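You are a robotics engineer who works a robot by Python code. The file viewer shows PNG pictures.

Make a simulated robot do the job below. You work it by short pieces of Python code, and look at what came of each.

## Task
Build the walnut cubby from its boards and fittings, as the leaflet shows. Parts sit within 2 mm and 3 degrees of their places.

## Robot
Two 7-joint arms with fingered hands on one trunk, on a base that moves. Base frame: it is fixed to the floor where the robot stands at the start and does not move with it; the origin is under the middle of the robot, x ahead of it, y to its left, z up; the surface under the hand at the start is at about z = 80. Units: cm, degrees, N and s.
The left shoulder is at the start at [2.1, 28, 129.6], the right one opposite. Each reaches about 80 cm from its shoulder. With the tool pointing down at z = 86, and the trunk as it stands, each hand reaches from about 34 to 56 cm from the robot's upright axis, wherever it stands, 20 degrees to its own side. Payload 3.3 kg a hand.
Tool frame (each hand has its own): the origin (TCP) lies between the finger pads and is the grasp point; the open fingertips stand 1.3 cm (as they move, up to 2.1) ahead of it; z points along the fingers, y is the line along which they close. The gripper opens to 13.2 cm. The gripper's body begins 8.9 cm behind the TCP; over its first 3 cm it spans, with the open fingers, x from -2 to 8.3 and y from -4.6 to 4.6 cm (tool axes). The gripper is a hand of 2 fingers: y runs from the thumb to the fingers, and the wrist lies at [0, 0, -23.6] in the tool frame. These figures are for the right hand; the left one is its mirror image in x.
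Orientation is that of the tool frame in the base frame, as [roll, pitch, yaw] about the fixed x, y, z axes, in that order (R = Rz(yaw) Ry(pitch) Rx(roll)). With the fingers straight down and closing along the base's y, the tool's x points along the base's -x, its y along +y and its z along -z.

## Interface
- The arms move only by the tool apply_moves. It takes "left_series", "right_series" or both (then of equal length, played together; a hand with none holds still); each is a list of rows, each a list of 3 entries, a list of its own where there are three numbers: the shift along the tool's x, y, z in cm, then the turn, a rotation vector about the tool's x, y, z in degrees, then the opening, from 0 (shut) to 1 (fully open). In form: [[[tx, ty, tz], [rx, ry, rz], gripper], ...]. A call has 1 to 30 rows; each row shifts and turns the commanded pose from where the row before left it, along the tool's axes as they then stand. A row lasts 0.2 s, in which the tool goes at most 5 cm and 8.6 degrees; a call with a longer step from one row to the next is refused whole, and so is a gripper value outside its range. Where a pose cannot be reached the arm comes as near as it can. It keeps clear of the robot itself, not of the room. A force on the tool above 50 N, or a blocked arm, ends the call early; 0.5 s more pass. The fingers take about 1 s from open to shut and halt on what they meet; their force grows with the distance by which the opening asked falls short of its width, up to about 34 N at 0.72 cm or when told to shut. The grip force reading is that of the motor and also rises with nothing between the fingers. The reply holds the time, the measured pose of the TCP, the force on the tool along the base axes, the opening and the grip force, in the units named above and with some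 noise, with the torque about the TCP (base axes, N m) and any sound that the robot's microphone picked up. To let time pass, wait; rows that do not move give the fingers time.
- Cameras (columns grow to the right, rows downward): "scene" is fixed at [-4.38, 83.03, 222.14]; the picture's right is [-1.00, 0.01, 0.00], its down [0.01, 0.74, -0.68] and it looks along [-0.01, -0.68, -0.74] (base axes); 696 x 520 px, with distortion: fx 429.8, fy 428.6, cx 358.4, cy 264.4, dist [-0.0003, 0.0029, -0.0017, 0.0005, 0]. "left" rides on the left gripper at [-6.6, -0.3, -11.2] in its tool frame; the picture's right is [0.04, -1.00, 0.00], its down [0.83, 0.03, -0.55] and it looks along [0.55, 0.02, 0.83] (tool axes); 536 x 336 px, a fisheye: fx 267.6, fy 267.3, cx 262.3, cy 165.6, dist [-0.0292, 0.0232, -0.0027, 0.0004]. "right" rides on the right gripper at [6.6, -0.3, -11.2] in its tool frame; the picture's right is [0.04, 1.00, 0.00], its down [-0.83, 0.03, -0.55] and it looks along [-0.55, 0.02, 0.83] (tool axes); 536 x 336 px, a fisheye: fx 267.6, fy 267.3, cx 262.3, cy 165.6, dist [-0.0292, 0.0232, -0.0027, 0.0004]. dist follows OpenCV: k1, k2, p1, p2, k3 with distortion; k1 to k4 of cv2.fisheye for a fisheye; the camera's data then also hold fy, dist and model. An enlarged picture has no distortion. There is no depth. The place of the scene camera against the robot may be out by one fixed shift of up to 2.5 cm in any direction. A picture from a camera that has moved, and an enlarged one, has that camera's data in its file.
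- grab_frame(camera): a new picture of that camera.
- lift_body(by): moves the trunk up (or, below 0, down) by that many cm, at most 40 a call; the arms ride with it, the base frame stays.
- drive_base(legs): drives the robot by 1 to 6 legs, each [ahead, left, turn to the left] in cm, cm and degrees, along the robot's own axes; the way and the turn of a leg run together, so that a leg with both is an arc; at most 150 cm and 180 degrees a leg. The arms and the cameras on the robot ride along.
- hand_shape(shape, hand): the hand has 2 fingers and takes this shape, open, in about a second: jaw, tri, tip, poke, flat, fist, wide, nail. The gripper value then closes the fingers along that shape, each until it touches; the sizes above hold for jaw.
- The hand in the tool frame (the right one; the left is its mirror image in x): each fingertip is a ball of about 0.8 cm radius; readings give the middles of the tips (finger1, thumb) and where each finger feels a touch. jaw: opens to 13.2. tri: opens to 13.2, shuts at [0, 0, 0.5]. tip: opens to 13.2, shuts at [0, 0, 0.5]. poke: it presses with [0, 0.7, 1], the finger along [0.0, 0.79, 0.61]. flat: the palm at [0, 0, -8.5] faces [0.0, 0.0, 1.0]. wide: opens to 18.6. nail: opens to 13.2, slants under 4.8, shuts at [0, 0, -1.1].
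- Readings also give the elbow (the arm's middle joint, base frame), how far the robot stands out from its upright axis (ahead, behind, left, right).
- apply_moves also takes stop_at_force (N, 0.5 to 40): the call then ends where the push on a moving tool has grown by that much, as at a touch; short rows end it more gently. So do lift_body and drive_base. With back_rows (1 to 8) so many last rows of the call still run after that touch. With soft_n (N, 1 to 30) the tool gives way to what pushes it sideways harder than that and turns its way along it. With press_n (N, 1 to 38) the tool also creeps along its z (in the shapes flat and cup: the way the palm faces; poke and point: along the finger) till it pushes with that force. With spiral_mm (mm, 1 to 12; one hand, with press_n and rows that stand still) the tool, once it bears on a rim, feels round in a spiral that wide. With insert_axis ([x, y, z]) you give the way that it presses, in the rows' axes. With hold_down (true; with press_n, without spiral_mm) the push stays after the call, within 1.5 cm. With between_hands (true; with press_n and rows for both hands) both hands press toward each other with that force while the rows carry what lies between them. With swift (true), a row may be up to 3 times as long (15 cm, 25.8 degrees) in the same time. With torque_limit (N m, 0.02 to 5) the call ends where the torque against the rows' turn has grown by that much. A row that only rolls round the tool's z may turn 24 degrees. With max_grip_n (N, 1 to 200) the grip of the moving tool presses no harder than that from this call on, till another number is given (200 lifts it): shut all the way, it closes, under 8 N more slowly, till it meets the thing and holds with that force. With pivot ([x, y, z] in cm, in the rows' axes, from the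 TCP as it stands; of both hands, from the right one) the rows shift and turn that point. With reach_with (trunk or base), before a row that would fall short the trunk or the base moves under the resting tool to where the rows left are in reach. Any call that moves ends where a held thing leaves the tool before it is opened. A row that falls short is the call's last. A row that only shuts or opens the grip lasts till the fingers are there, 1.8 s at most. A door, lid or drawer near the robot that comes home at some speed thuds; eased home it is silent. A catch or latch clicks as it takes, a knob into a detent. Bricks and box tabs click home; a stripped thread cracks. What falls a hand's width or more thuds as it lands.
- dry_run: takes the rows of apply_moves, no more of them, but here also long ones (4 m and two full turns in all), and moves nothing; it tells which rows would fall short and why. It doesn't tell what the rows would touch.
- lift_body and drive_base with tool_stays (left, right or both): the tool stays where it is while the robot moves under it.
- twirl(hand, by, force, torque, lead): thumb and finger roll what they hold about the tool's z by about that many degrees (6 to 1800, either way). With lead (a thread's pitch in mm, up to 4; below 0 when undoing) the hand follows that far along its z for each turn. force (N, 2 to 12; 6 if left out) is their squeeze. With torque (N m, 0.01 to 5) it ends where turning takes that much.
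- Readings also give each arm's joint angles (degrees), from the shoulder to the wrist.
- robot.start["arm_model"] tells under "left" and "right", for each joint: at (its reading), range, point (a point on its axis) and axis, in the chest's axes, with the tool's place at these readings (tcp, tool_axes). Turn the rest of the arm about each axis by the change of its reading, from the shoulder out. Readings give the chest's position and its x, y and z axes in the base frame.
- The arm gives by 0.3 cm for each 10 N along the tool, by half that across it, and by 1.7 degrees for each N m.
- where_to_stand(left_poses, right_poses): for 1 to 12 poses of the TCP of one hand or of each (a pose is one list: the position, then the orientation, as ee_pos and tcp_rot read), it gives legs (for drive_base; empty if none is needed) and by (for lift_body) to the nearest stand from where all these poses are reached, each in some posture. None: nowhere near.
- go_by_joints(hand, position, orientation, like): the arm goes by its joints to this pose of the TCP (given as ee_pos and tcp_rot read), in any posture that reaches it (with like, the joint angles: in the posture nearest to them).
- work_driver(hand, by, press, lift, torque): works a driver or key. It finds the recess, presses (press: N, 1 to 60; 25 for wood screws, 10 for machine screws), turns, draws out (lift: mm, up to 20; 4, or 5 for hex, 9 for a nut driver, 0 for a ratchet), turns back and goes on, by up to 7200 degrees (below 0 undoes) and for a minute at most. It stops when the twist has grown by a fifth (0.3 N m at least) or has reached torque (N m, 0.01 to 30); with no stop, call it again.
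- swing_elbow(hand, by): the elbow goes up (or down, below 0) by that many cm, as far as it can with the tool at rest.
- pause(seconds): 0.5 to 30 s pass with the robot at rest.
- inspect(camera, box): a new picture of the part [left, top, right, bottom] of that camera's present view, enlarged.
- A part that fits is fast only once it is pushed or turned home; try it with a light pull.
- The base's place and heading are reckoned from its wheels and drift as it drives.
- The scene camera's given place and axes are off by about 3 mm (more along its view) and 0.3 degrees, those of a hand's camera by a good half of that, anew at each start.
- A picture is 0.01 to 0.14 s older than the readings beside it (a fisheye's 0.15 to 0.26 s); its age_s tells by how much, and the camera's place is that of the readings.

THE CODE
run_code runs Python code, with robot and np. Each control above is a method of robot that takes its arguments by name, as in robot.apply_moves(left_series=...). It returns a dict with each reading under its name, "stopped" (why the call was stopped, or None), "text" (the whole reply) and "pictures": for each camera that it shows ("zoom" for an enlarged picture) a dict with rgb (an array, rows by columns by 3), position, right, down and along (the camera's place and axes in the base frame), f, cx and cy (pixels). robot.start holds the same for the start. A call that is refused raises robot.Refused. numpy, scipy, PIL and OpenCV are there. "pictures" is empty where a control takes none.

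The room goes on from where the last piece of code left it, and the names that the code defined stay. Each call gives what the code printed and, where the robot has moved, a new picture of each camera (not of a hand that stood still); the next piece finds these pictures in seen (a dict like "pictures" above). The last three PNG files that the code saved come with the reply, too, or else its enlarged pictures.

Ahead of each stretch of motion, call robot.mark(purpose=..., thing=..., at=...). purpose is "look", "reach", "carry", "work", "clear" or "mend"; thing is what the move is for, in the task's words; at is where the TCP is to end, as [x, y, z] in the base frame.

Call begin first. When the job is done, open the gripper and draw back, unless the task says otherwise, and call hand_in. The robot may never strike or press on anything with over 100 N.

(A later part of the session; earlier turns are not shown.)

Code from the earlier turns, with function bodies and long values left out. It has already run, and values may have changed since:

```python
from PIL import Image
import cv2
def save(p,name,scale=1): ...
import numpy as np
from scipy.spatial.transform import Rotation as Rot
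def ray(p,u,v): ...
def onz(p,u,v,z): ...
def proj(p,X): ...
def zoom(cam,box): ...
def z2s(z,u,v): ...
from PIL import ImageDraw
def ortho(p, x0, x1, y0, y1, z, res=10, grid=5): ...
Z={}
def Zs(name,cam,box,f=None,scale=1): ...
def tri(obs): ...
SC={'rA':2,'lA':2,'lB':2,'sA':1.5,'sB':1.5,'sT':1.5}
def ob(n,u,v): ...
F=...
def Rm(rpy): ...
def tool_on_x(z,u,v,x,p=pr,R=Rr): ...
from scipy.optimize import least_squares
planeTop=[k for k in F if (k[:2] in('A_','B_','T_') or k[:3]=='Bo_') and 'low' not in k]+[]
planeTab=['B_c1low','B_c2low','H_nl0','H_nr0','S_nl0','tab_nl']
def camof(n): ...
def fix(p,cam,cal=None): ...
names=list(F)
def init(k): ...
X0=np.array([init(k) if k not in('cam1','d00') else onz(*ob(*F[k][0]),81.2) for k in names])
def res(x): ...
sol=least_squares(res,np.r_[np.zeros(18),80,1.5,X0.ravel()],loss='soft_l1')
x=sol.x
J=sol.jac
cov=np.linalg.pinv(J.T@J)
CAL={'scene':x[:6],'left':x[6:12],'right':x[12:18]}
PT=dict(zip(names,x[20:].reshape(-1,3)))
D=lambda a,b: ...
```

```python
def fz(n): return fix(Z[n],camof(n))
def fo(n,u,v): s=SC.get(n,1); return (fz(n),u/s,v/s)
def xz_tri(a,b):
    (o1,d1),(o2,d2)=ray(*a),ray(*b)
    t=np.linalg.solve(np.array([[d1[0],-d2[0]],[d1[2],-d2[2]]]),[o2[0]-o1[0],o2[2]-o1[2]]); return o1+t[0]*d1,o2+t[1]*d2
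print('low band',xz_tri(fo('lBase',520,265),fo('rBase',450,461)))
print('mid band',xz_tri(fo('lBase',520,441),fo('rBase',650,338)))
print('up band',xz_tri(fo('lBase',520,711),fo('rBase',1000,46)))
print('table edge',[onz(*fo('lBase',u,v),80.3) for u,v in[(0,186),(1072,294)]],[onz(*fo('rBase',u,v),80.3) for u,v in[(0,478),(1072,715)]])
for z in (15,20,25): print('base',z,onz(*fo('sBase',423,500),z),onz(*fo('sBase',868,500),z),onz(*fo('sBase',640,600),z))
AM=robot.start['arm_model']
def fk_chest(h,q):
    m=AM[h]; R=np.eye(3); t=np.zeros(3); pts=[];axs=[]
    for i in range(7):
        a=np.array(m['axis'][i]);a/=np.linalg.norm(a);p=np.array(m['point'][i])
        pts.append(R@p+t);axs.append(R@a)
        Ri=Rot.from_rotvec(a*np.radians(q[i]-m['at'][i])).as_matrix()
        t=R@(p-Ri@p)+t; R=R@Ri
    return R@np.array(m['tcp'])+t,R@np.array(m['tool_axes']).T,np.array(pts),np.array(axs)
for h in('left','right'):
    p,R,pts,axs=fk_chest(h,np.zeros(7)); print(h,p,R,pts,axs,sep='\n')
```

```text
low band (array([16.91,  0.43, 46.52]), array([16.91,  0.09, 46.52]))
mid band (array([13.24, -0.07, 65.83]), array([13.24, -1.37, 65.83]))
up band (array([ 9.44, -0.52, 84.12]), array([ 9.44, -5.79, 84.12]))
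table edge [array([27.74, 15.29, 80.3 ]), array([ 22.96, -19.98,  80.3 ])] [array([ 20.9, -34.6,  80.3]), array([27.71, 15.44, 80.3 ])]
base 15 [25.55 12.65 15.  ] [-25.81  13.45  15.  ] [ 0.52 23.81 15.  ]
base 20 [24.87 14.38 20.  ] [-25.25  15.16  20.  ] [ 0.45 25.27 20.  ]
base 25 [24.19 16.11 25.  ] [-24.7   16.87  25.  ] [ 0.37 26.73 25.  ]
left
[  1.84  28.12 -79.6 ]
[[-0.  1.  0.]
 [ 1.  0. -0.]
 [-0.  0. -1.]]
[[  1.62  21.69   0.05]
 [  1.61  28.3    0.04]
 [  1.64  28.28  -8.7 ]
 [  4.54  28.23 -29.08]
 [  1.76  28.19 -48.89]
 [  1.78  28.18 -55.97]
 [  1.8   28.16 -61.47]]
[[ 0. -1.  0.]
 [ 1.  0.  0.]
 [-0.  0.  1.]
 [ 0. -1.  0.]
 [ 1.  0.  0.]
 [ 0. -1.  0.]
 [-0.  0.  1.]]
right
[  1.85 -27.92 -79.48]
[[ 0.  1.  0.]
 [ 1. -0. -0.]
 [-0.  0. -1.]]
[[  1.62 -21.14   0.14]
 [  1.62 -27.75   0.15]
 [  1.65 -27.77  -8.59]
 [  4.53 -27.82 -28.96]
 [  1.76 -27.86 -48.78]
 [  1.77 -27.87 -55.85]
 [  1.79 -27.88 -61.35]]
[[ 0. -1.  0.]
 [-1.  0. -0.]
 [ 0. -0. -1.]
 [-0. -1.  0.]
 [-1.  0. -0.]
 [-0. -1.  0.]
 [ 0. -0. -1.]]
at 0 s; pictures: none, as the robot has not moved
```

```python
TH=np.radians(-7.75)
RT=Rot.from_rotvec([0,0,TH]).as_matrix()   # table axes in base frame
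def T2B(p): return RT@np.array(p,float)
def B2T(p): return RT.T@np.array(p,float)
def Rax(z,y=None,x=None):
    z=np.array(z,float);z/=np.linalg.norm(z)
    if y is not None:
        y=np.array(y,float);y-=z*(y@z);y/=np.linalg.norm(y);x=np.cross(y,z)
    else:
        x=np.array(x,float);x-=z*(x@z);x/=np.linalg.norm(x);y=np.cross(z,x)
    return np.c_[x,y,z]
def rot(ax,deg): ax=np.array(ax,float); return Rot.from_rotvec(ax/np.linalg.norm(ax)*np.radians(deg)).as_matrix()
_A={h:(np.array(AM[h]['axis'])/np.linalg.norm(AM[h]['axis'],axis=1)[:,None],np.array(AM[h]['point']),np.array(AM[h]['at']),np.array(AM[h]['range']),np.array(AM[h]['tcp']),np.array(AM[h]['tool_axes']).T) for h in AM}
def _rod(a,t):
    K=np.array([[0,-a[2],a[1]],[a[2],0,-a[0]],[-a[1],a[0],0]]); return np.eye(3)+np.sin(t)*K+(1-np.cos(t))*K@K
def fk_chest(h,q):
    ax,pt,at,rg,tcp,ta=_A[h]; R=np.eye(3);t=np.zeros(3);pts=np.zeros((7,3));axs=np.zeros((7,3))
    for i in range(7):
        pts[i]=R@pt[i]+t;axs[i]=R@ax[i];Ri=_rod(ax[i],np.radians(q[i]-at[i]));t=R@(pt[i]-Ri@pt[i])+t;R=R@Ri
    return R@tcp+t,R@ta,pts,axs
def ik(h,p,R,q0,iters=80,center=0.3):
    rg=_A[h][3];q=np.array(q0,float);mid=rg.mean(1);hw=(rg[:,1]-rg[:,0])/2
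    for it in range(iters):
        pp,RR,pts,axs=fk_chest(h,q)
        e=np.r_[p-pp,20*Rot.from_matrix(R@RR.T).as_rotvec()]
        J=np.r_[np.cross(axs,pp-pts).T,20*axs.T]
        Ji=J.T@np.linalg.inv(J@J.T+0.5*np.eye(6))
        s=(q-mid)/hw
        dq=Ji@e
        if it<iters-15:
            n=np.linalg.svd(J)[2][-1]; dq+=n*(n@(-center*s**5))
        m=np.abs(dq).max()
        if m>0.3:dq*=0.3/m
        q=np.clip(q+np.degrees(dq),rg[:,0],rg[:,1])
    pp,RR,pts,axs=fk_chest(h,q)
    err=np.linalg.norm(np.r_[p-pp,20*Rot.from_matrix(R@RR.T).as_rotvec()])
    return q,err,np.min(np.minimum(q-rg[:,0],rg[:,1]-q)),pts
def sols(h,p,R,stand,n=14,seed=0):
    # stand=(u,v,heading,chest z) in the same frame as p
    Rc=rot([0,0,1],stand[2]);c=np.array([stand[0],stand[1],stand[3]])
    pc=Rc.T@(np.array(p)-c);Rcc=Rc.T@R;rg=_A[h][3];rng=np.random.default_rng(seed);out=[]
    for i in range(n):
        q0=rg[:,0]+(rg[:,1]-rg[:,0])*(0.15+0.7*rng.random(7))
        q,e,m,pts=ik(h,pc,Rcc,q0)
        if e<0.1 and not any(np.abs(q-o[0]).max()<25 for o in out): out.append((q,m,Rc@pts[3]+c))
    return sorted(out,key=lambda o:-o[1])
def show(name,h,p,R,stand):
    s=sols(h,p,R,stand); print(name,'NONE' if not s else '')
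    for q,m,el in s[:3]: print('    ',np.round(q).astype(int),'margin %.0f'%m,'elbow',np.round(el))
for stand in[(11,-20,0,122)]:
    print(stand)
    show('pick1','left',[46.65,-29.35,81],Rax([0,0,-1],y=[1,0,0]),stand)
    show('pick2','left',[46.65,-29.35,81],Rax([0,0,-1],y=[-1,0,0]),stand)
    for v in(-20,-10,1.3):
        show('cam up %g'%v,'left',[42,v,94],Rax([0,-1,0],y=[1,0,0]),stand)
        show('cam down %g'%v,'left',[42,v,94],Rax([0,-1,0],y=[-1,0,0]),stand)
    for nm,p in[('d0',[61.2,-41.4,84.5]),('d2',[67.2,-38.4,84.5]),('drv',[65.3,-49.2,96]),('drvup',[65.3,-49.2,105]),('scr2',[67.2,-41.4,102]),('dow',[42,-15,109]),('screw',[42,-15,128])]:
        show(nm,'right',p,Rax([0,0,-1],y=[0,1,0]),stand)
```

```text
(11, -20, 0, 122)
pick1 NONE
pick2 NONE
cam up -20 
     [ 25  34 -52  97 -36  28 120] margin 47 elbow [ 25.  23. 100.]
cam down -20 
     [ 39  40 -77  98 -12  31 -49] margin 46 elbow [ 28.  25. 104.]
     [ 23  32 -47  96 -40  27 -62] margin 44 elbow [25. 22. 99.]
cam up -10 
     [ 25  48 -51  96 -35  43 120] margin 48 elbow [ 23.  29. 104.]
cam down -10 
     [ 38  54 -76  98 -12  46 -49] margin 46 elbow [ 25.  30. 107.]
     [ 22  47 -46  96 -40  42 -62] margin 44 elbow [ 23.  28. 103.]
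cam up 1.3 
     [ 27  60 -52  86 -43  63 112] margin 41 elbow [ 22.  32. 108.]
cam down 1.3 
     [ 41  65 -80  89 -10  65 -50] margin 50 elbow [ 23.  33. 111.]
     [ 28  60 -55  86 -40  63 -67] margin 44 elbow [ 22.  32. 108.]
d0 
     [  88    3 -119   37  -70   22   38] margin 14 elbow [ 42. -47. 120.]
     [  49   -6   11   52  -49 -106  -45] margin 9 elbow [ 36. -45. 105.]
     [  45   -5  -12   61   20 -106  -97] margin 9 elbow [ 35. -45. 104.]
d2 NONE
drv 
     [ 81   8   8  12 -64 -98 -35] margin 10 elbow [ 42. -52. 120.]
     [  62    2   -3   52    8 -115  -98] margin 0 elbow [ 40. -49. 111.]
     [  64    0   12   49  -26 -115  -72] margin 0 elbow [ 40. -48. 112.]
drvup 
     [  93    7   14    6  -60 -107  -38] margin 4 elbow [ 41. -52. 126.]
scr2 
     [  86   -3    8   15  -37 -103  -51] margin 12 elbow [ 42. -47. 123.]
     [  82   -9  -11   23   33 -108 -112] margin 7 elbow [ 41. -43. 121.]
dow 
     [ 137  -20 -110   76  -63   51  101] margin 3 elbow [ 31. -35. 141.]
screw 
     [ 140  -23 -127   33   53  115 -166] margin 0 elbow [ 31. -34. 141.]
at 0 s; pictures: none, as the robot has not moved
```

```python
import matplotlib
```

```text
Traceback (most recent call last):
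  File "code16", line 2, in <module>
    import matplotlib
ModuleNotFoundError: No module named 'matplotlib'
at 0 s; pictures: none, as the robot has not moved
```

```python
def vrod(a,t):
    K=np.array([[0,-a[2],a[1]],[a[2],0,-a[0]],[-a[1],a[0],0]]); return np.eye(3)+np.sin(t)[:,None,None]*K+(1-np.cos(t))[:,None,None]*(K@K)
Z0={h:fk_chest(h,np.zeros(7)) for h in AM}
def sample(h,d,N=1500000,seed=0):
    p0,R0,pts,axs=Z0[h];rg=_A[h][3];rng=np.random.default_rng(seed)
    q=rg[:4,0]+(rg[:4,1]-rg[:4,0])*rng.random((N,4))
    R=np.tile(np.eye(3),(N,1,1));t=np.zeros((N,3))
    def step(i,qi):
        nonlocal R,t
        Ri=vrod(axs[i],np.radians(qi)); t=np.einsum('nij,nj->ni',R,pts[i]-Ri@pts[i])+t; R=R@Ri
    for i in range(3): step(i,q[:,i])
    el=R@pts[3]+t
    step(3,q[:,3])
    dl=np.einsum('nji,j->ni',R,np.array(d,float))
    sg=np.sign(axs[4][0]); outs=[]
    R4,t4=R.copy(),t.copy()
    for br in(0,1):
        s6=np.clip(dl[:,0],-1,1); q6=np.arcsin(s6)
        if br: q6=np.sign(q6)*np.pi-q6
        c6=np.cos(q6); q5=sg*np.arctan2(dl[:,1]/c6,-dl[:,2]/c6)
        R,t=R4.copy(),t4.copy(); step(4,np.degrees(q5)); step(5,np.degrees(q6))
        Q=np.c_[q,np.degrees(q5),np.degrees(q6)]
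        m=np.minimum(Q-rg[:6,0],rg[:6,1]-Q).min(1); k=m>0
        outs.append(((R@p0+t)[k],Q[k],m[k],el[k]))
    return [np.concatenate(x) for x in zip(*outs)]
def rmap(S,dz,us,vs,cond=None):
    P,Q,m,el=S; k=np.abs(P[:,2]-dz)<1.5
    if cond is not None: k&=cond
    P,m=P[k],m[k]
    print('dz',dz,'   v:',' '.join('%4d'%v for v in vs))
    for u in us:
        row=[]
        for v in vs:
            kk=(np.abs(P[:,0]-u)<1.5)&(np.abs(P[:,1]-v)<1.5); row.append('%4d'%m[kk].max() if kk.any() else '   .')
        print('   u %3d    '%u,' '.join(row))
SR=sample('right',[0,0,-1])
for dz in(-45,-35,-25,-15,-5): rmap(SR,dz,range(60,15,-5),range(20,-65,-5))
```

```text
dz -45    v:   20   15   10    5    0   -5  -10  -15  -20  -25  -30  -35  -40  -45  -50  -55  -60
   u  60        .    .    .    .    .    .    .    .    .    .    .    .    .    .    .    .    .
   u  55        .    .    .    .    .    .    .    .    .   10    8    .    .    .    .    .    .
   u  50        .    .    .    .    .    2    2   16   24   28   26   27   27   26   19    .    .
   u  45        .    .    .    .    2    9   16   19   24   24   24   26   25   26   28   26   14
   u  40        .    .    .    .    4   14   21   19   25   24   23   22   27   27   23   26   25
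   u  35        .    .    .    .    9   18   21   22   25   23   24   27   26   28   28   29   28
   u  30        .    .    .    2   12   14   20   24   24   22   24   25   27   29   28   31   30
   u  25        .    .    .    8   10   18   23   19   20   19   23   25   26   30   29   28   32
   u  20        .    .    .    6    7   15   19   20   17   16   15   18   22   28   33   38   36
dz -35    v:   20   15   10    5    0   -5  -10  -15  -20  -25  -30  -35  -40  -45  -50  -55  -60
   u  60        .    .    .    .    .    .    .    .    .    .    .    .    .    .    .    .    .
   u  55        .    .    .    .    .    .    0    3   19   22   18   19   12    .    .    .    .
   u  50        .    .    .    .    .    4   12   18   16   19   17   17   17   17   20   16    .
   u  45        .    .    .    .    .   10   19   19    9   21   18   17   19   19   19   20   15
   u  40        .    .    .    .    9   16   19   24   20   12   22   18   15   17   24   22   18
   u  35        .    .    .    2   11   20   23   21   22   20   20   19   18   18   24   24   22
   u  30        .    .    .    4   11   21   24   24   20   20   21   16   16   20   26   24   25
   u  25        .    .    .    2   10   17   23   17   13   11   11   10   17   24   30   34   35
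   u  20        .    .    .    .    9   12   14    9    3    .    0    4    9   16   23   32   36
dz -25    v:   20   15   10    5    0   -5  -10  -15  -20  -25  -30  -35  -40  -45  -50  -55  -60
   u  60        .    .    .    .    .    .    .    .    .    .    .    .    .    .    .    .    .
   u  55        .    .    .    .    .    .    .   11   10   15   14    6   14   15   14    .    .
   u  50        .    .    .    .    .    4   11   13   14   11   12   15   13    8   14   14    .
   u  45        .    .    .    .    1   12   19   18   16   19   11   14   19   16   20   17   13
   u  40        .    .    .    .    6   17   19   20   11   20   17   14   12   21   18   22   20
   u  35        .    .    .    3   11   21   23   24   21   20   12   14   16   20   25   27   26
   u  30        .    .    .    5   11   23   27   18   19   16   17   16   20   22   24   27   31
   u  25        .    .    .    5   13   21   18   12    7    5    4    7   11   16   25   31   34
   u  20        .    .    .    2   10   16   11    3    .    .    .    .    1    9   19   26   34
dz -15    v:   20   15   10    5    0   -5  -10  -15  -20  -25  -30  -35  -40  -45  -50  -55  -60
   u  60        .    .    .    .    .    .    .    .    .    .    .    .    .    .    .    .    .
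   u  55        .    .    .    .    .    .    5    7    8    3    2    7    8    8    .    .    .
   u  50        .    .    .    .    .    1    .    4    7    8    9    5    7    0    3    9    .
   u  45        .    .    .    .    .    9   12   18   14   12    8   13   16    9   17    6    8
   u  40        .    .    .    .    7   14   23   12   13   14   14   10   14   18   19   16   18
   u  35        .    .    .    1    6   19   26   24   18   18    9   10    9   19   25   20   25
   u  30        .    .    .    6   16   22   29   25   22   17   14   13   14   14   26   28   25
   u  25        .    .    .    8   16   26   21   13   10    8    9   10   13   17   22   27   24
   u  20        .    .    .    7   16   21   12    4    .    .    .    0    5   12   20   27   29
dz -5    v:   20   15   10    5    0   -5  -10  -15  -20  -25  -30  -35  -40  -45  -50  -55  -60
   u  60        .    .    .    .    .    .    .    .    .    .    .    .    .    .    .    .    .
   u  55        .    .    .    .    .    .    .    .    0    1    0    2    1    .    .    .    .
   u  50        .    .    .    .    .    .    2    .    .    .    .    .    .    .    1    .    .
   u  45        .    .    .    .    .    .    .    8    5    4    .    2    0    .    0    2    1
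   u  40        .    .    .    .    3    7   14   15    9    9    8   12   12   14   15    6    7
   u  35        .    .    .    .    9   18   19   19   15   10    9    8   13   17   21   21   19
   u  30        .    .    .    2   15   21   20   17   14    2    8    4   10   11   17   22   14
   u  25        .    .    .    5   17   18   15   19   12    6    8    5    5   12   19   17   17
   u  20        .    .    0   10   17   20   19   15   10    8    9    9    7    9   16   16   18
at 0 s; pictures: none, as the robot has not moved
```

```python
def gam(p,g=0.5): 
    q=dict(p); q['rgb']=(255*(p['rgb']/255.)**g).astype(np.uint8); return q
Zs('sU1','scene',[255,225,345,345]);SC['sU1']=1.5; save(gam(Z['sU1']),'a.png',1.5)
Zs('sU2','scene',[200,400,330,520]);SC['sU2']=1.5; save(gam(Z['sU2']),'b.png',1.5)
Zs('lU','left',[400,40,536,190]);SC['lU']=2; save(gam(Z['lU']),'c.png',2)
```

```text
at 0 s; pictures: a.png, b.png, c.png
```

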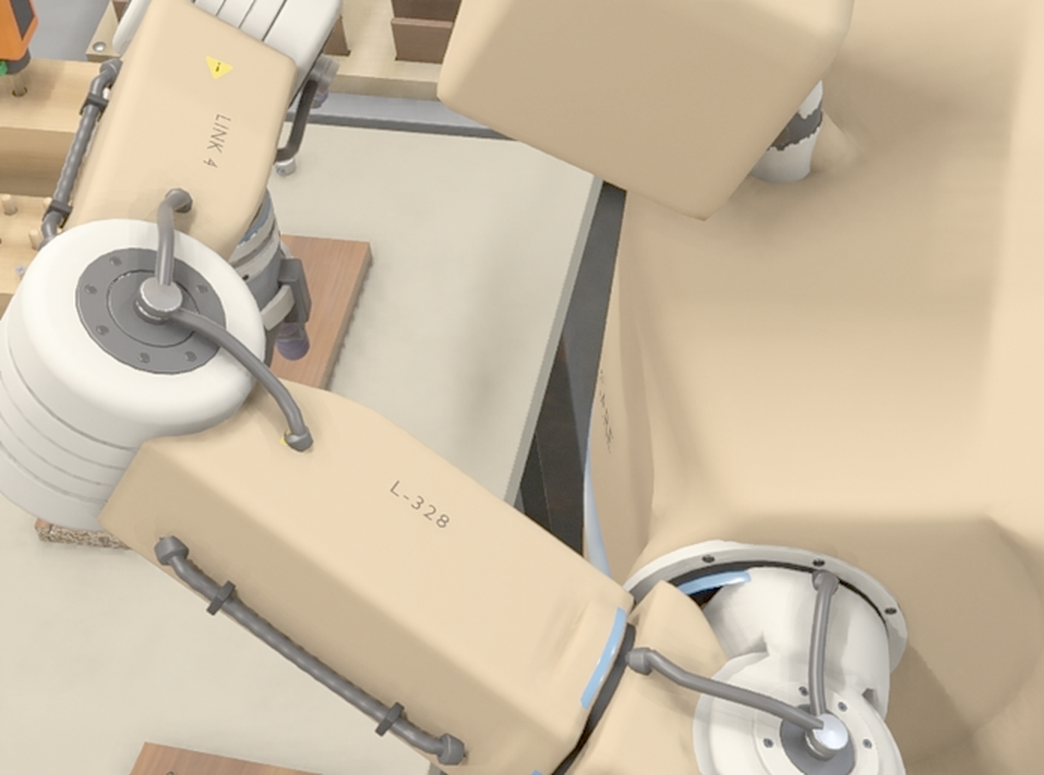

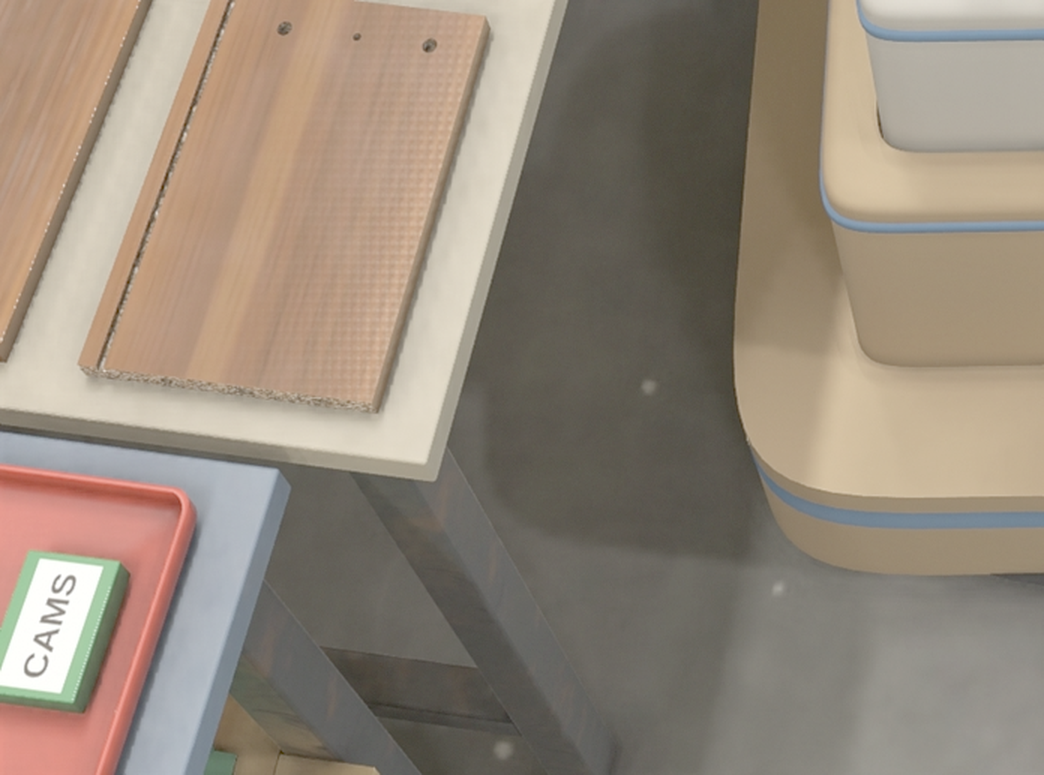

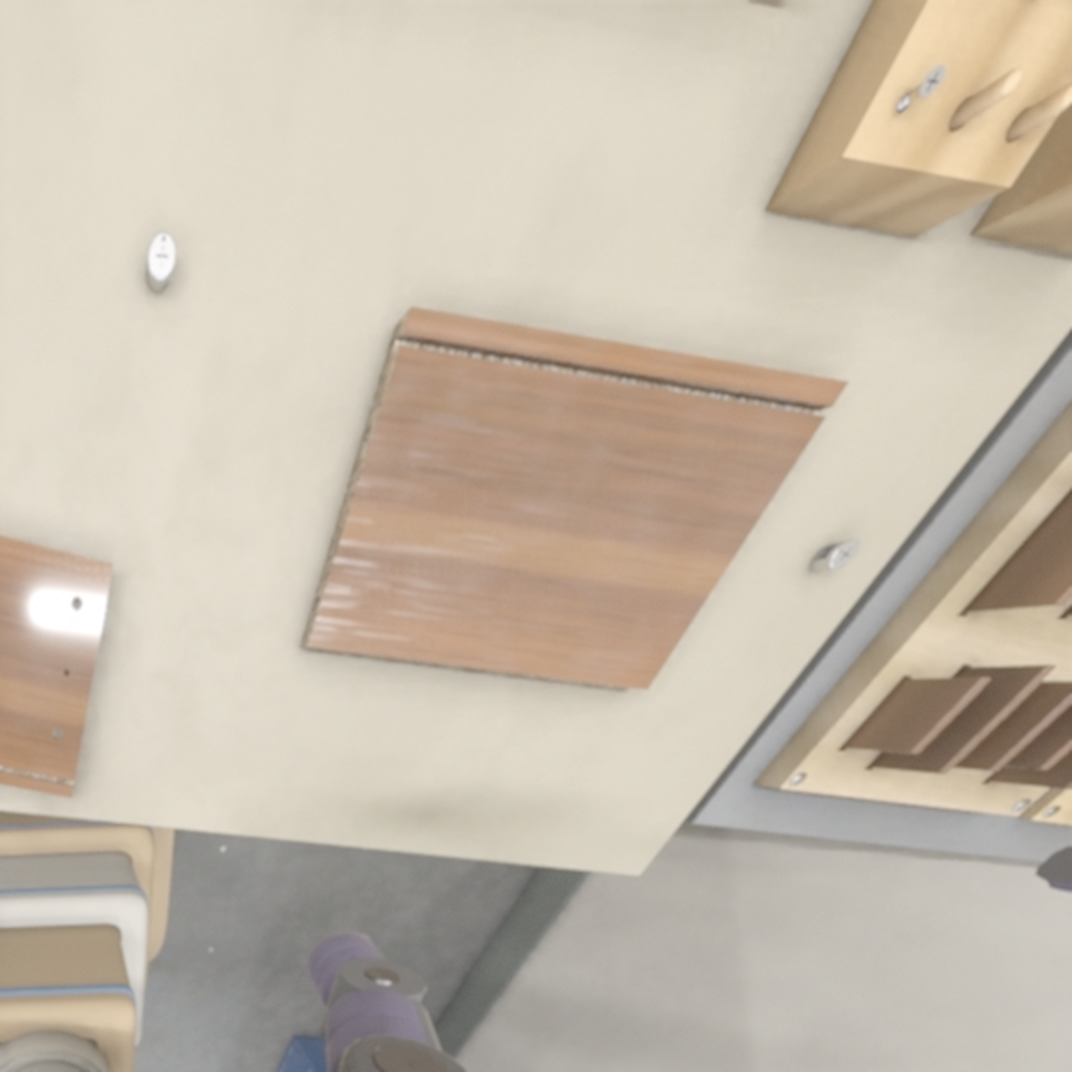

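```python
print('leg',[B2T(onz(*fo('sU2',u,v),z)) for u,v,z in[(612,752,0),(447,449,68),(447,449,62)]])
print('table corners',B2T(onz(*fo('lU',640,875),80.3)),B2T(PT['tab_nl']))
print('right leg',[B2T(onz(*fo('sU1',u,v),z)) for u,v,z in[(583,480,15),(560,340,45),(548,525,15)]])
h0=PT['S_hole']
o,d=ray(*fo('sD',543,124))
t=((h0[:2]-o[:2])@d[:2])/(d[:2]@d[:2]); print('driver top',o+t*d,h0)
for nm,u,v in[('corner fl',466,167),('corner nl',587,172),('body low',665,424),('bar',618,450)]:
    o,d=ray(*fo('sD',u,v)); oT,dT=B2T(o),B2T(d); t=(B2T(h0)[1]+2-oT[1])/dT[1]; print(nm,oT+t*dT)
g0=onz(*fo('sD',407,482),87.25);o,d=ray(*fo('sD',288,181));t=((g0[:2]-o[:2])@d[:2])/(d[:2]@d[:2]); print('green',B2T(g0),B2T(o+t*d))
print('cam1',B2T(onz(*fo('lU',161,256),81.5)),'cam2',B2T(onz(*fo('lBo',789,691),81.5)))
from scipy import ndimage
def table(S):
    P,Q,m,el=S; G=np.full((45,80,50),-20.); I=np.round((P-[-10,-80,-80])/2).astype(int)
    k=(I>=0).all(1)&(I<G.shape).all(1); np.maximum.at(G,tuple(I[k].T),m[k]); return ndimage.grey_closing(G,size=2)
def look(G,p):
    return float(ndimage.map_coordinates(G,((np.array(p)-[-10,-80,-80])/2)[:,None],order=1,cval=-20)[0])
GR=table(sample('right',[0,0,-1],N=4000000))
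GL={a:table(sample('left',[np.cos(np.radians(a)),np.sin(np.radians(a)),0],N=1500000)) for a in(-70,-80,-90,-100,-110,-120)}
def rel(p,s): return rot([0,0,1],-s[2])@(np.array(p,float)-[s[0],s[1],s[3]])
def mR(p,s): return look(GR,rel(p,s))
def mLd(p,s): return look(GR,rel(p,s)*[1,-1,1])
def mLh(p,s,az=-90):
    a=az-s[2]; k=min(GL,key=lambda x:abs(x-a)); return look(GL[k],rel(p,s))
best=[]
for v in range(-22,5,3):
  for hd in(0,10,20,30):
    for z in(120,125,130,135,140):
      s=(11,v,hd,z)
      a=min(mR(p,s) for p in([61.2,-41.4,84.5],[64.2,-35.4,84.5],[65.3,-49.2,93],[65.3,-49.2,102],[67.2,-41.4,96],[67.2,-41.4,101]))
      for wu in(35,38,41,44,47):
        for wv in range(-34,-4,3):
          b=min(mR([wu,wv,125],s),mR([wu+4,wv,109],s),mR([wu-4,wv,109],s)); c=min(mLh([wu,wv,94],s),mLh([wu,wv,100],s))
          best.append((round(min(a,b,c),1),s,(wu,wv),round(a),round(b),round(c)))
best.sort(key=lambda x:-x[0])
for b in best[:25]: print(b)
```

```text
leg [array([28.89, 40.1 ,  0.  ]), array([27.99, 40.51, 68.  ]), array([29.61, 38.85, 62.  ])]
table corners [ 25.43 -55.08  80.3 ] [25.49 44.62 80.33]
right leg [array([ 36.35, -74.56,  15.  ]), array([ 34.01, -66.38,  45.  ]), array([ 38.56, -68.91,  15.  ])]
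driver top [ 58.01 -57.59 102.93] [ 58.09 -57.55  87.23]
corner fl [ 66.91 -47.19 102.83]
corner nl [ 63.13 -47.19 103.02]
body low [ 63.26 -47.19  92.77]
bar [ 65.09 -47.19  91.47]
green [ 73.83 -49.17  87.25] [ 74.   -49.05  99.97]
cam1 [54.6  -2.03 81.5 ] cam2 [ 47.53 -50.32  81.5 ]
(20.1, (11, -16, 20, 130), (44, -13), 21, 20, 25)
(20.1, (11, -13, 20, 130), (44, -10), 21, 20, 25)
(20.1, (11, -10, 20, 130), (44, -7), 22, 20, 25)
(19.8, (11, -16, 20, 130), (38, -13), 21, 20, 36)
(19.8, (11, -13, 20, 130), (38, -10), 21, 20, 36)
(19.8, (11, -10, 20, 130), (38, -7), 22, 20, 36)
(19.7, (11, -22, 30, 130), (38, -13), 20, 20, 25)
(19.7, (11, -19, 30, 130), (38, -10), 23, 20, 25)
(19.7, (11, -16, 30, 130), (38, -7), 25, 20, 25)
(19.6, (11, -16, 20, 130), (41, -13), 21, 20, 33)
(19.6, (11, -13, 10, 135), (41, -16), 20, 22, 32)
(19.6, (11, -13, 10, 135), (41, -13), 20, 20, 36)
(19.6, (11, -13, 10, 135), (44, -16), 20, 24, 22)
(19.6, (11, -13, 10, 135), (44, -13), 20, 21, 27)
(19.6, (11, -13, 20, 130), (41, -10), 21, 20, 33)
(19.6, (11, -10, 20, 130), (41, -7), 22, 20, 33)
(19.5, (11, -22, 30, 130), (38, -16), 20, 19, 24)
(19.5, (11, -19, 30, 130), (38, -13), 23, 19, 24)
(19.5, (11, -16, 30, 130), (38, -10), 25, 19, 24)
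(19.5, (11, -13, 30, 130), (38, -7), 25, 19, 24)
(19.1, (11, -22, 20, 135), (38, -19), 20, 19, 29)
(19.1, (11, -19, 20, 135), (38, -16), 20, 19, 29)
(19.1, (11, -16, 20, 135), (38, -13), 22, 19, 29)
(19.1, (11, -13, 20, 135), (38, -10), 22, 19, 29)
(19.1, (11, -10, 20, 135), (38, -7), 22, 19, 29)
at 0 s; pictures: none, as the robot has not moved
```

```python
s1=(11,-12,15,132)
for nm,p in[('d0',[61.2,-41.4,84.5]),('d2',[67.2,-38.4,84.5]),('drv',[65.3,-49.2,94]),('drvup',[65.3,-49.2,102]),('mid',[52,-28,112]),('dow',[41,-12,109]),('screw',[41,-12,124])]:
    show(nm,'right',p,Rax([0,0,-1],y=[0,1,0]),s1)
show('W up','left',[41,-12,94],Rax([0,-1,0],y=[1,0,0]),s1)
show('W down','left',[41,-12,94],Rax([0,-1,0],y=[-1,0,0]),s1)
show('A','left',[36,1.3,95],Rax([-0.08,-1,0],y=[-1,0,0]),s1)
for s in[s1,(11,-4,0,132),(11,4,0,132),(11,8,0,132),(11,8,10,132),(5,8,10,132)]:
    show('B %s'%(s,),'left',[35,24.7,95],Rax([0,-1,0],y=[1,0,0]),s); print('   R on top',mR([35,24.7,109],s))
for s in[(10,-16,-20,122),(10,-18,-20,122),(10,-16,-25,122),(10,-16,-20,128)]:
    show('pick %s'%(s,),'left',[46.65,-29.35,81],Rax([0,0,-1],y=[1,0,0]),s)
```

```text
d0 
     [ 69  43 -96  62 -65  -4  34] margin 19 elbow [ 45. -50. 124.]
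     [ 79  -5 119  64  59   2 132] margin 18 elbow [ 47. -31. 125.]
     [ 26   8  29  70 -42 -99 -63] margin 16 elbow [ 36. -40. 108.]
d2 
     [ 47  19   4  32 -51 -77 -42] margin 30 elbow [ 43. -42. 115.]
     [ 38   9  11  50   6 -89 -95] margin 26 elbow [ 40. -38. 111.]
     [  74   19 -124   24  -56   27   33] margin 22 elbow [ 47. -38. 123.]
drv 
     [ 92  11 122  57  64  19 124] margin 20 elbow [ 49. -39. 132.]
     [  87   47 -109   52  -72   11   22] margin 12 elbow [ 46. -51. 130.]
     [  37   16   32   69  -25 -110  -86] margin 5 elbow [ 40. -43. 112.]
drvup 
     [106   9 122  66  63  28 117] margin 21 elbow [ 48. -38. 138.]
     [ 103   48 -120   60  -77   18   26] margin 7 elbow [ 45. -52. 136.]
     [-61 141  17  72 -43  36  49] margin 5 elbow [ 45. -50. 141.]
mid 
     [ 127   35 -119  113  -72   25   90] margin 12 elbow [ 44. -47. 146.]
dow 
     [ 120    5 -107  115  -65   21  125] margin 19 elbow [ 45. -31. 146.]
screw 
     [ 143    6 -104  104  -67   49  116] margin 17 elbow [ 37. -34. 155.]
W up 
     [ 42   7 -78  45 -43  55 100] margin 30 elbow [ 24.  22. 111.]
     [  39   -5 -125   15   67   65 -167] margin 5 elbow [ 23.  15. 109.]
W down 
     [ 44  11 -93  54 -15  57 -58] margin 34 elbow [ 24.  24. 111.]
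     [  48   11 -108   54   12   57  -38] margin 34 elbow [ 25.  24. 112.]
A 
     [  50   31 -100   65  -15   69  -60] margin 46 elbow [ 21.  33. 115.]
     [ 47  28 -89  59 -41  68 -79] margin 43 elbow [ 22.  32. 114.]
     [  53   26 -125   59   41   68  -19] margin 22 elbow [ 22.  32. 114.]
B (11, -12, 15, 132) NONE
   R on top -20.0
B (11, -4, 0, 132) 
     [ 32  60 -84  65 -34  84  95] margin 31 elbow [ 22.  48. 118.]
     [  16   46  -74   44   77  101 -166] margin 6 elbow [ 20.  43. 111.]
   R on top -20.0
B (11, 4, 0, 132) 
     [ 21  57 -66  79 -35  66  99] margin 49 elbow [ 20.  55. 115.]
   R on top -20.0
B (11, 8, 0, 132) 
     [ 18  54 -63  84 -32  59 103] margin 52 elbow [ 20.  58. 114.]
   R on top -20.0
B (11, 8, 10, 132) 
     [ 35  42 -74  71 -44  62  97] margin 40 elbow [ 19.  56. 113.]
   R on top -20.0
B (5, 8, 10, 132) 
     [ 46  31 -83  52 -45  73  97] margin 39 elbow [ 18.  52. 114.]
     [  38   19 -100   25   75   89 -162] margin 9 elbow [ 17.  46. 109.]
   R on top -20.0
pick (10, -16, -20, 122) 
     [  32  -21  -33   66    7 -104   52] margin 2 elbow [ 32.  -7. 101.]
pick (10, -18, -20, 122) 
     [  93  -18 -131   64  -53   19 -162] margin 5 elbow [ 43. -12. 122.]
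     [  30  -18  -36   72   14 -107   46] margin 5 elbow [ 32.  -7. 100.]
pick (10, -16, -25, 122) 
     [  93  -15 -129   66  -54   18 -160] margin 8 elbow [ 44. -11. 122.]
     [  30  -16  -37   73   20 -108   45] margin 7 elbow [34. -7. 99.]
pick (10, -16, -20, 128) 
     [ 33 -20 -28  52 -21 -91  75] margin 3 elbow [ 33.  -6. 107.]
     [ 31 -22 -32  54   5 -92  53] margin 1 elbow [ 32.  -7. 107.]
at 0 s; pictures: none, as the robot has not moved
```

```python
import json,pickle
from scipy.spatial.transform import Slerp
G={'R':np.eye(3),'t':np.zeros(3)}      # reported base frame = G(true room frame)
def toB(p,R=None):
    M=G['R']@RT; q=M@np.array(p,float)+G['t']; return q if R is None else (q,M@R)
def toT(p,R=None):
    M=(G['R']@RT).T; q=M@(np.array(p,float)-G['t']); return q if R is None else (q,M@R)
def vT(v): return (G['R']@RT).T@np.array(v,float)
LAST=dict(robot.start); CMD={}; GRIP={'left':1.0,'right':1.0}
def measB(h): return np.array(LAST[h+'_ee_pos'],float),Rm(LAST[h+'_tcp_rot'])
def meas(h): return toT(*measB(h))
def sync(h=None):
    for k in([h] if h else['left','right']): CMD[k]=measB(k)
sync()
def cmd(h): return toT(*CMD[h])
def upd(r):
    for k,v in r.items():
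        if k!='pictures': LAST[k]=v
    return r
def stand():
    x,y,hd=LAST['robot x, y, heading']; p,R=toT([x,y,0],rot([0,0,1],hd)); return (p[0],p[1],np.degrees(np.arctan2(R[1,0],R[0,0])),LAST['chest position'][2])
def rep(*hs):
    for h in(hs or('left','right')):
        p,R=meas(h); pc,Rc=cmd(h)
        print('%s p %s z %s y %s | lag %s %s | F %s M %s open %s grip %s q %s'%(h[0].upper(),p,np.round(R[:,2],3).tolist(),np.round(R[:,1],3).tolist(),p-pc,np.round(np.degrees(Rot.from_matrix(R@Rc.T).as_rotvec()),1),np.round(vT(LAST[h+'_wrist_force']),1),vT(LAST[h+'_ft_torque']),LAST[h+'_opening'],LAST[h+'_grip_force'],np.round(LAST[h+'_joint angles']).astype(int)))
    print('t',LAST['clock'],'stand',np.round(stand(),2),'stopped',LAST['stopped'])
def extra(r):
    keys=('clock','left_','right_','trunk travel','robot x','stands out','chest ')
    for l in r['text'].split('\n'):
        if not l.startswith(keys) and l.strip(): print('>>',l)
def ang(R1,R2): return np.degrees(np.linalg.norm(Rot.from_matrix(R1.T@R2).as_rotvec()))
def dense(way,blend=6,n=60):
    # way: list of (p,R,g); corners are rounded
    P=[np.array(w[0],float) for w in way];Rs=[w[1] for w in way];gs=[w[2] for w in way]
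    def lerp(a,b,t): return (a[0]+(b[0]-a[0])*t,a[1]@Rot.from_rotvec(t*Rot.from_matrix(a[1].T@b[1]).as_rotvec()).as_matrix(),a[2]+(b[2]-a[2])*t)
    W=list(zip(P,Rs,gs));L=[max(np.linalg.norm(P[i+1]-P[i]),ang(Rs[i],Rs[i+1])*0.55,1e-6) for i in range(len(W)-1)]
    out=[W[0]];cur=W[0]
    for i in range(1,len(W)):
        if i<len(W)-1:
            b=min(blend,L[i-1]*(0.5 if i>1 else 0.6),L[i]*(0.5 if i<len(W)-2 else 0.6))
            a=lerp(W[i],W[i-1],b/L[i-1]);c=lerp(W[i],W[i+1],b/L[i])
            out+=[lerp(cur,a,t) for t in np.linspace(0,1,n)[1:]]
            out+=[lerp(lerp(a,W[i],t),lerp(W[i],c,t),t) for t in np.linspace(0,1,n//2)[1:]];cur=c
        else: out+=[lerp(cur,W[i],t) for t in np.linspace(0,1,n)[1:]]
    return out,lerp
def timed(way,v=3.5,w=7,n=None,blend=6):
    d,lerp=dense(way,blend)
    c=np.r_[0,np.cumsum([max(np.linalg.norm(b[0]-a[0])/v,ang(a[1],b[1])/w,abs(b[2]-a[2])/0.2,1e-9) for a,b in zip(d[:-1],d[1:])])]
    N=n or int(np.ceil(c[-1]+(2 if c[-1]>2 else 0.5)))
    wts=np.ones(N)
    if N>=5: wts[[0,-1]]=0.33;wts[[1,-2]]=0.7
    s=np.cumsum(wts)/wts.sum()*c[-1];out=[]
    for x in s:
        i=min(max(np.searchsorted(c,x),1),len(c)-1);out.append(lerp(d[i-1],d[i],min(1,(x-c[i-1])/(c[i]-c[i-1]))))
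    return out
def rows_of(start,poses):
    p,R=start;rows=[]
    for q,Q,g in poses:
        rows.append([(R.T@(q-p)).tolist(),np.degrees(Rot.from_matrix(R.T@Q).as_rotvec()).tolist(),float(np.clip(g,0,1))]);p,R=q,Q
    return rows
def norm_way(h,way):
    p,R=cmd(h);g=GRIP[h];out=[(p,R,g)]
    for w in way:
        w=tuple(w)+(None,)*(3-len(w))
        p=np.array(w[0],float) if w[0] is not None else p;R=w[1] if w[1] is not None else R;g=w[2] if w[2] is not None else g;out.append((p,R,g))
    return out
def plan(left=None,right=None,v=3.5,w=7,blend=6):
    ws={h:norm_way(h,x) for h,x in(('left',left),('right',right)) if x}
    ps={h:timed(x,v,w,blend=blend) for h,x in ws.items()};N=max(len(x) for x in ps.values())
    return {h:(ps[h] if len(ps[h])==N else timed(ws[h],v,w,n=N,blend=blend)) for h in ws}
def dry(ps):
    N=len(next(iter(ps.values())));idx=np.unique(np.round(np.linspace(-1,N-1,min(N,30)+1)).astype(int))[1:]
    r=robot.dry_run(**{h+'_series':rows_of(cmd(h),[x[i] for i in idx]) for h,x in ps.items()});print('dry(%d):'%N,r['text']);return r
def play(ps,**kw):
    N=len(next(iter(ps.values())));k=int(np.ceil(N/30));cuts=np.round(np.linspace(0,N,k+1)).astype(int)
    for a,b in zip(cuts[:-1],cuts[1:]):
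        r=upd(robot.apply_moves(**{h+'_series':rows_of(cmd(h),x[a:b]) for h,x in ps.items()},**kw));extra(r)
        for h,x in ps.items():
            CMD[h]=toB(x[b-1][0],x[b-1][1]);GRIP[h]=float(np.clip(x[b-1][2],0,1))
        if r['stopped'] or 'press_n' in kw or 'soft_n' in kw:
            for h in ps: sync(h)
        if r['stopped']: print('STOPPED',r['stopped']);break
    return r
def move(left=None,right=None,v=3.5,w=7,blend=6,**kw): return play(plan(left,right,v,w,blend),**kw)
def still(h,g=None,n=1,**kw):
    p,R=cmd(h);return play({h:[(p,R,GRIP[h] if g is None else g)]*n},**kw)
def mark(purpose,thing,p): robot.mark(purpose=purpose,thing=thing,at=[round(float(x),1) for x in toB(p)])
def leg_to(u,v,hd):
    s=stand();d=rot([0,0,1],-s[2])@np.array([u-s[0],v-s[1],0]);t=np.radians(hd-s[2])
    M=np.eye(2) if abs(t)<1e-4 else np.array([[np.sin(t),np.cos(t)-1],[1-np.cos(t),np.sin(t)]])/t
    a=np.linalg.solve(M,d[:2]);return [float(a[0]),float(a[1]),float(hd-s[2])]
def drive(u,v,hd,**kw):
    r=upd(robot.drive_base(legs=[leg_to(u,v,hd)],**kw));extra(r);sync();return r
def lift(by,**kw):
    r=upd(robot.lift_body(by=float(by),**kw));extra(r);sync();return r
def shape(h,s):
    r=upd(robot.hand_shape(shape=s,hand=h));extra(r);GRIP[h]=1.0;return r
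def camT(p,cam):
    q=fix(p,cam)
    if cam=='scene':
        for k in('position','right','down','along'): q[k]=RT.T@q[k]
    else:
        q['position']=toT(q['position'])
        for k in('right','down','along'): q[k]=vT(q[k])
    q['raw']={k:v for k,v in p.items() if k!='rgb'};q['cam']=cam;q['G']=(G['R'].copy(),G['t'].copy())
    return q
def grab(cam): return camT(robot.grab_frame(camera=cam)['pictures'][cam],cam)
def zT(cam,box): return camT(zoom(cam,box),cam)
MAP={k:B2T(v) for k,v in PT.items()}
print(stand(),leg_to(7,-17,-25))
mark('reach','bottom board',[46.65,-29.35,92])
r=drive(7,-17,-25); print(r['text']); rep()
```

```text
(np.float64(0.2724587356506989), np.float64(-0.07393400684138905), np.float64(7.750000000000002), 129.57) [9.316113862520492, -15.941880593081034, -32.75]
clock: 2.1
left_ee_pos: [26.59, -35.89, 113.45]
left_tcp_rot: [-180.0, -0.1, 147.1]
left_wrist_force: [0.8, -0.7, 0.9]
left_ft_torque: [0.04, 0.01, 0.04]
left_opening: 13.18
left_grip_force: 0.1
left_shape: jaw
left_fingertips: [[0.01, 7.45, 0.5], [-0.06, -7.51, 0.41]]
left_joint angles: [121.4, -14.8, -89.2, 87.0, -83.8, 30.2, -76.2]
left_elbow: [35.92, -17.08, 143.65]
right_ee_pos: [9.12, -66.12, 112.71]
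right_tcp_rot: [-180.0, 0.0, 147.2]
right_wrist_force: [-0.2, 0.6, 0.1]
right_ft_torque: [0.0, -0.02, 0.0]
right_opening: 13.19
right_grip_force: 0.1
right_shape: jaw
right_fingertips: [[0.08, 7.35, 0.54], [0.03, -7.38, 0.49]]
right_joint angles: [-18.6, 133.9, 25.7, 126.3, -62.8, 31.9, 61.7]
right_elbow: [-11.69, -64.85, 148.74]
trunk travel left (down, up): [-57.7, 18.4]
robot x, y, heading: [4.84, -18.26, -32.7]
stands out: [37.3, 29.5, 34.2, 55.8]
chest position: [5.01, -18.52, 129.55]
chest axes: [[0.8404, -0.5419, -0.0099], [0.5419, 0.8404, 0.0011], [0.0078, -0.0063, 1.0]]
L p [ 31.19 -31.98 113.45] z [-0.002, 0.001, -1.0] y [0.425, 0.905, -0.0] | lag [0. 0. 0.] [0. 0. 0.] | F [ 0.9 -0.6  0.9] M [0.04 0.02 0.04] open 13.18 grip 0.1 q [121 -15 -89  87 -84  30 -76]
R p [ 17.95 -64.29 112.71] z [-0.0, -0.0, -1.0] y [0.423, 0.906, -0.0] | lag [0. 0. 0.] [0. 0. 0.] | F [-0.3  0.6  0.1] M [ 0.   -0.02  0.  ] open 13.19 grip 0.1 q [-19 134  26 126 -63  32  62]
t 2.1 stand [  7.26 -17.44 -24.95 129.55] stopped None
at 2 s; pictures: scene, right, left
```

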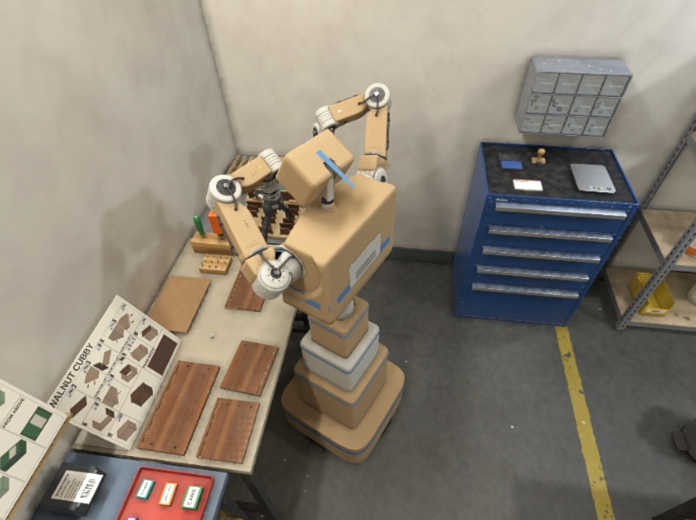

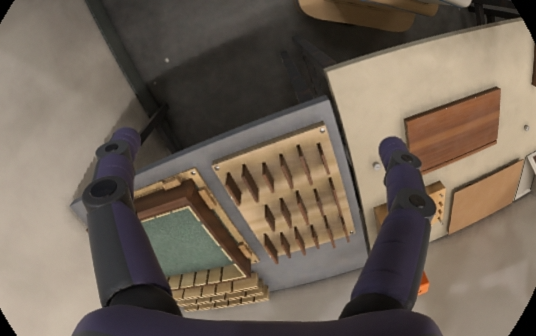

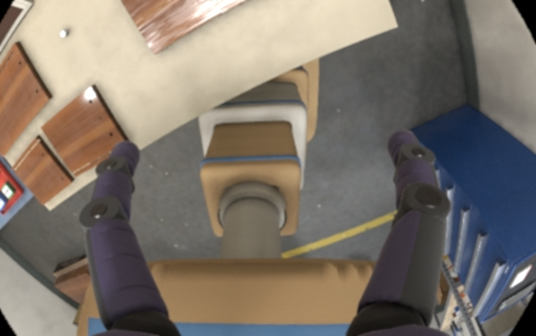

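```python
ZT=80.3
FULL={}
def zat(cam,P,half=45,full=None):
    full=full or grab(cam); H,W=full['rgb'].shape[:2]
    uv=proj(full,P)
    lo,hi=uv.min(0)-half,uv.max(0)+half
    l,t,r,b=max(0,lo[0]),max(0,lo[1]),min(W,hi[0]),min(H,hi[1])
    if r-l<8: l,r=(0,8) if l<=0 else (W-8,W)
    if b-t<8: t,b=(0,8) if t<=0 else (H-8,H)
    return zT(cam,[l,t,r,b])
def draw(p,segs=(),pts=(),scale=2,uv=(),name=None,g=1):
    rgb=p['rgb'] if g==1 else (255*(p['rgb']/255.)**g).astype(np.uint8)
    im=Image.fromarray(rgb).resize((int(rgb.shape[1]*scale),int(rgb.shape[0]*scale)),Image.LANCZOS);d=ImageDraw.Draw(im)
    for a,b in segs:
        X=np.linspace(a,b,30); X=X[(X-p['position'])@p['along']>0.5]
        if len(X)>1:
            q=proj(p,X)*scale
            for i in range(0,len(q)-1,2): d.line([tuple(q[i]),tuple(q[i+1])],fill=(0,255,255))
    for P in pts:
        u,v=proj(p,P)[0]*scale; d.line([(u-7,v),(u+7,v)],fill=(0,255,0));d.line([(u,v-7),(u,v+7)],fill=(0,255,0))
    for u,v in uv: d.ellipse([u*scale-1.5,v*scale-1.5,u*scale+1.5,v*scale+1.5],fill=(255,255,0))
    if name: im.save(name)
    return im
def side_by(ims,name):
    W=sum(i.width for i in ims);H=max(i.height for i in ims);o=Image.new('RGB',(W,H));x=0
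    for i in ims:o.paste(i,(x,0));x+=i.width
    o.save(name)
def edge_pts(p,a,b,n=16,hw=8,trim=0.06,minc=6):
    # sub-pixel edge points near the picture of segment a-b (pixel centres at +0.5)
    img=cv2.GaussianBlur(p['rgb'].astype(np.float32),(0,0),0.8);H,W=img.shape[:2];out=[]
    a,b=np.array(a,float),np.array(b,float)
    for t in np.linspace(trim,1-trim,n):
        X=a+(b-a)*t
        if (X-p['position'])@p['along']<1: continue
        q=proj(p,[X,X+(b-a)*1e-3]);e=q[1]-q[0];e/=np.linalg.norm(e);nn=np.array([-e[1],e[0]]);c=q[0]
        if not(hw+5<c[0]<W-hw-5 and hw+5<c[1]<H-hw-5): continue
        s=np.arange(-hw,hw+.01,0.25);k=np.arange(-4,4.1,1)
        g=c-0.5+s[:,None,None]*nn+k[None,:,None]*e
        pr=cv2.remap(img,g[...,0].astype(np.float32),g[...,1].astype(np.float32),cv2.INTER_LINEAR).mean(1)
        gr=np.linalg.norm(pr[4:]-pr[:-4],axis=1);ss=s[2:-2];i=int(np.argmax(gr))
        if gr[i]<minc or i<3 or i>len(gr)-4: continue
        j=slice(max(0,i-5),i+6);w=np.maximum(gr[j]-0.5*gr[i],0);out.append(c+nn*(w@ss[j])/w.sum())
    return np.array(out).reshape(-1,2)
def line_res(p,a,b,uv):
    # pixel distances of uv from the picture of line a-b (pinhole pictures)
    a,b=np.array(a,float),np.array(b,float);M=np.array([p['right'],p['down'],p['along']])
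    n=M@np.cross(a-p['position'],b-p['position']);n/=np.hypot(n[0],n[1])
    return (uv[:,0]-p['cx'])*n[0]+(uv[:,1]-p['cy'])*n[1]+p['f']*n[2]
def box_edges(lo,hi):
    E=[]
    for ax in range(3):
        o=[i for i in range(3) if i!=ax]
        for s0 in(0,1):
            for s1 in(0,1):
                a=np.array(lo,float);a[o[0]]=(lo,hi)[s0][o[0]];a[o[1]]=(lo,hi)[s1][o[1]];b=a.copy();b[ax]=hi[ax]
                n0=np.zeros(3);n0[o[0]]=2*s0-1;n1=np.zeros(3);n1[o[1]]=2*s1-1;E.append((a,b,n0,n1))
    return E
def vis_edges(p,pose,lo,hi):
    t,R=pose;c=R.T@(p['position']-t)
    return [(t+R@a,t+R@b) for a,b,n0,n1 in box_edges(lo,hi) if (c-a)@n0>0 or (c-a)@n1>0]
def quad(keys): P=[MAP[k] for k in keys]; return [(P[i],P[(i+1)%4]) for i in range(4)]
QBo=quad(['Bo_nr','Bo_nl','Bo_fl','Bo_fr']);QA=quad(['A_c1','A_c2','A_c3','A_c4']);QB=quad(['B_c1','B_c2','B_c3','B_c4']);QT=quad(['T_c1','T_c2','T_c3','T_c4'])
zl=zT('left',[0,0,260,170]); zr=zT('right',[380,70,536,240]); zs=zT('scene',[190,240,290,320])
draw(zl,QBo+QA+QB,[MAP['cam1']],name='a.png');draw(zr,QBo,[MAP['cam1'],MAP['scr1'],MAP['scr2']],name='b.png');draw(zs,QBo,[MAP['scr1']],1.5,name='c.png')
cBo=np.mean([MAP[k] for k in('Bo_nr','Bo_nl','Bo_fl','Bo_fr')],0);print(cBo,[MAP[k] for k in('Bo_nr','Bo_nl','Bo_fl','Bo_fr')])
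Rpick=Rax([0,0,-1],y=[-1,0,0])
r=dry(plan(left=[([46.65,-29.35,92],Rpick),([46.65,-29.35,81.2],Rpick)]))
```

```text
[ 46.65 -29.34  81.83] [array([ 39.16, -42.69,  81.83]), array([ 39.18, -16.02,  81.83]), array([ 54.15, -16.  ,  81.83]), array([ 54.09, -42.67,  81.83])]
dry(21): every row is in reach
left fingertips at the last pose, as now bent (base frame): [[34.8, -34.4, 80.8], [49.6, -36.4, 80.8]]
at 2 s; pictures: scene, a.png, b.png, c.png
```

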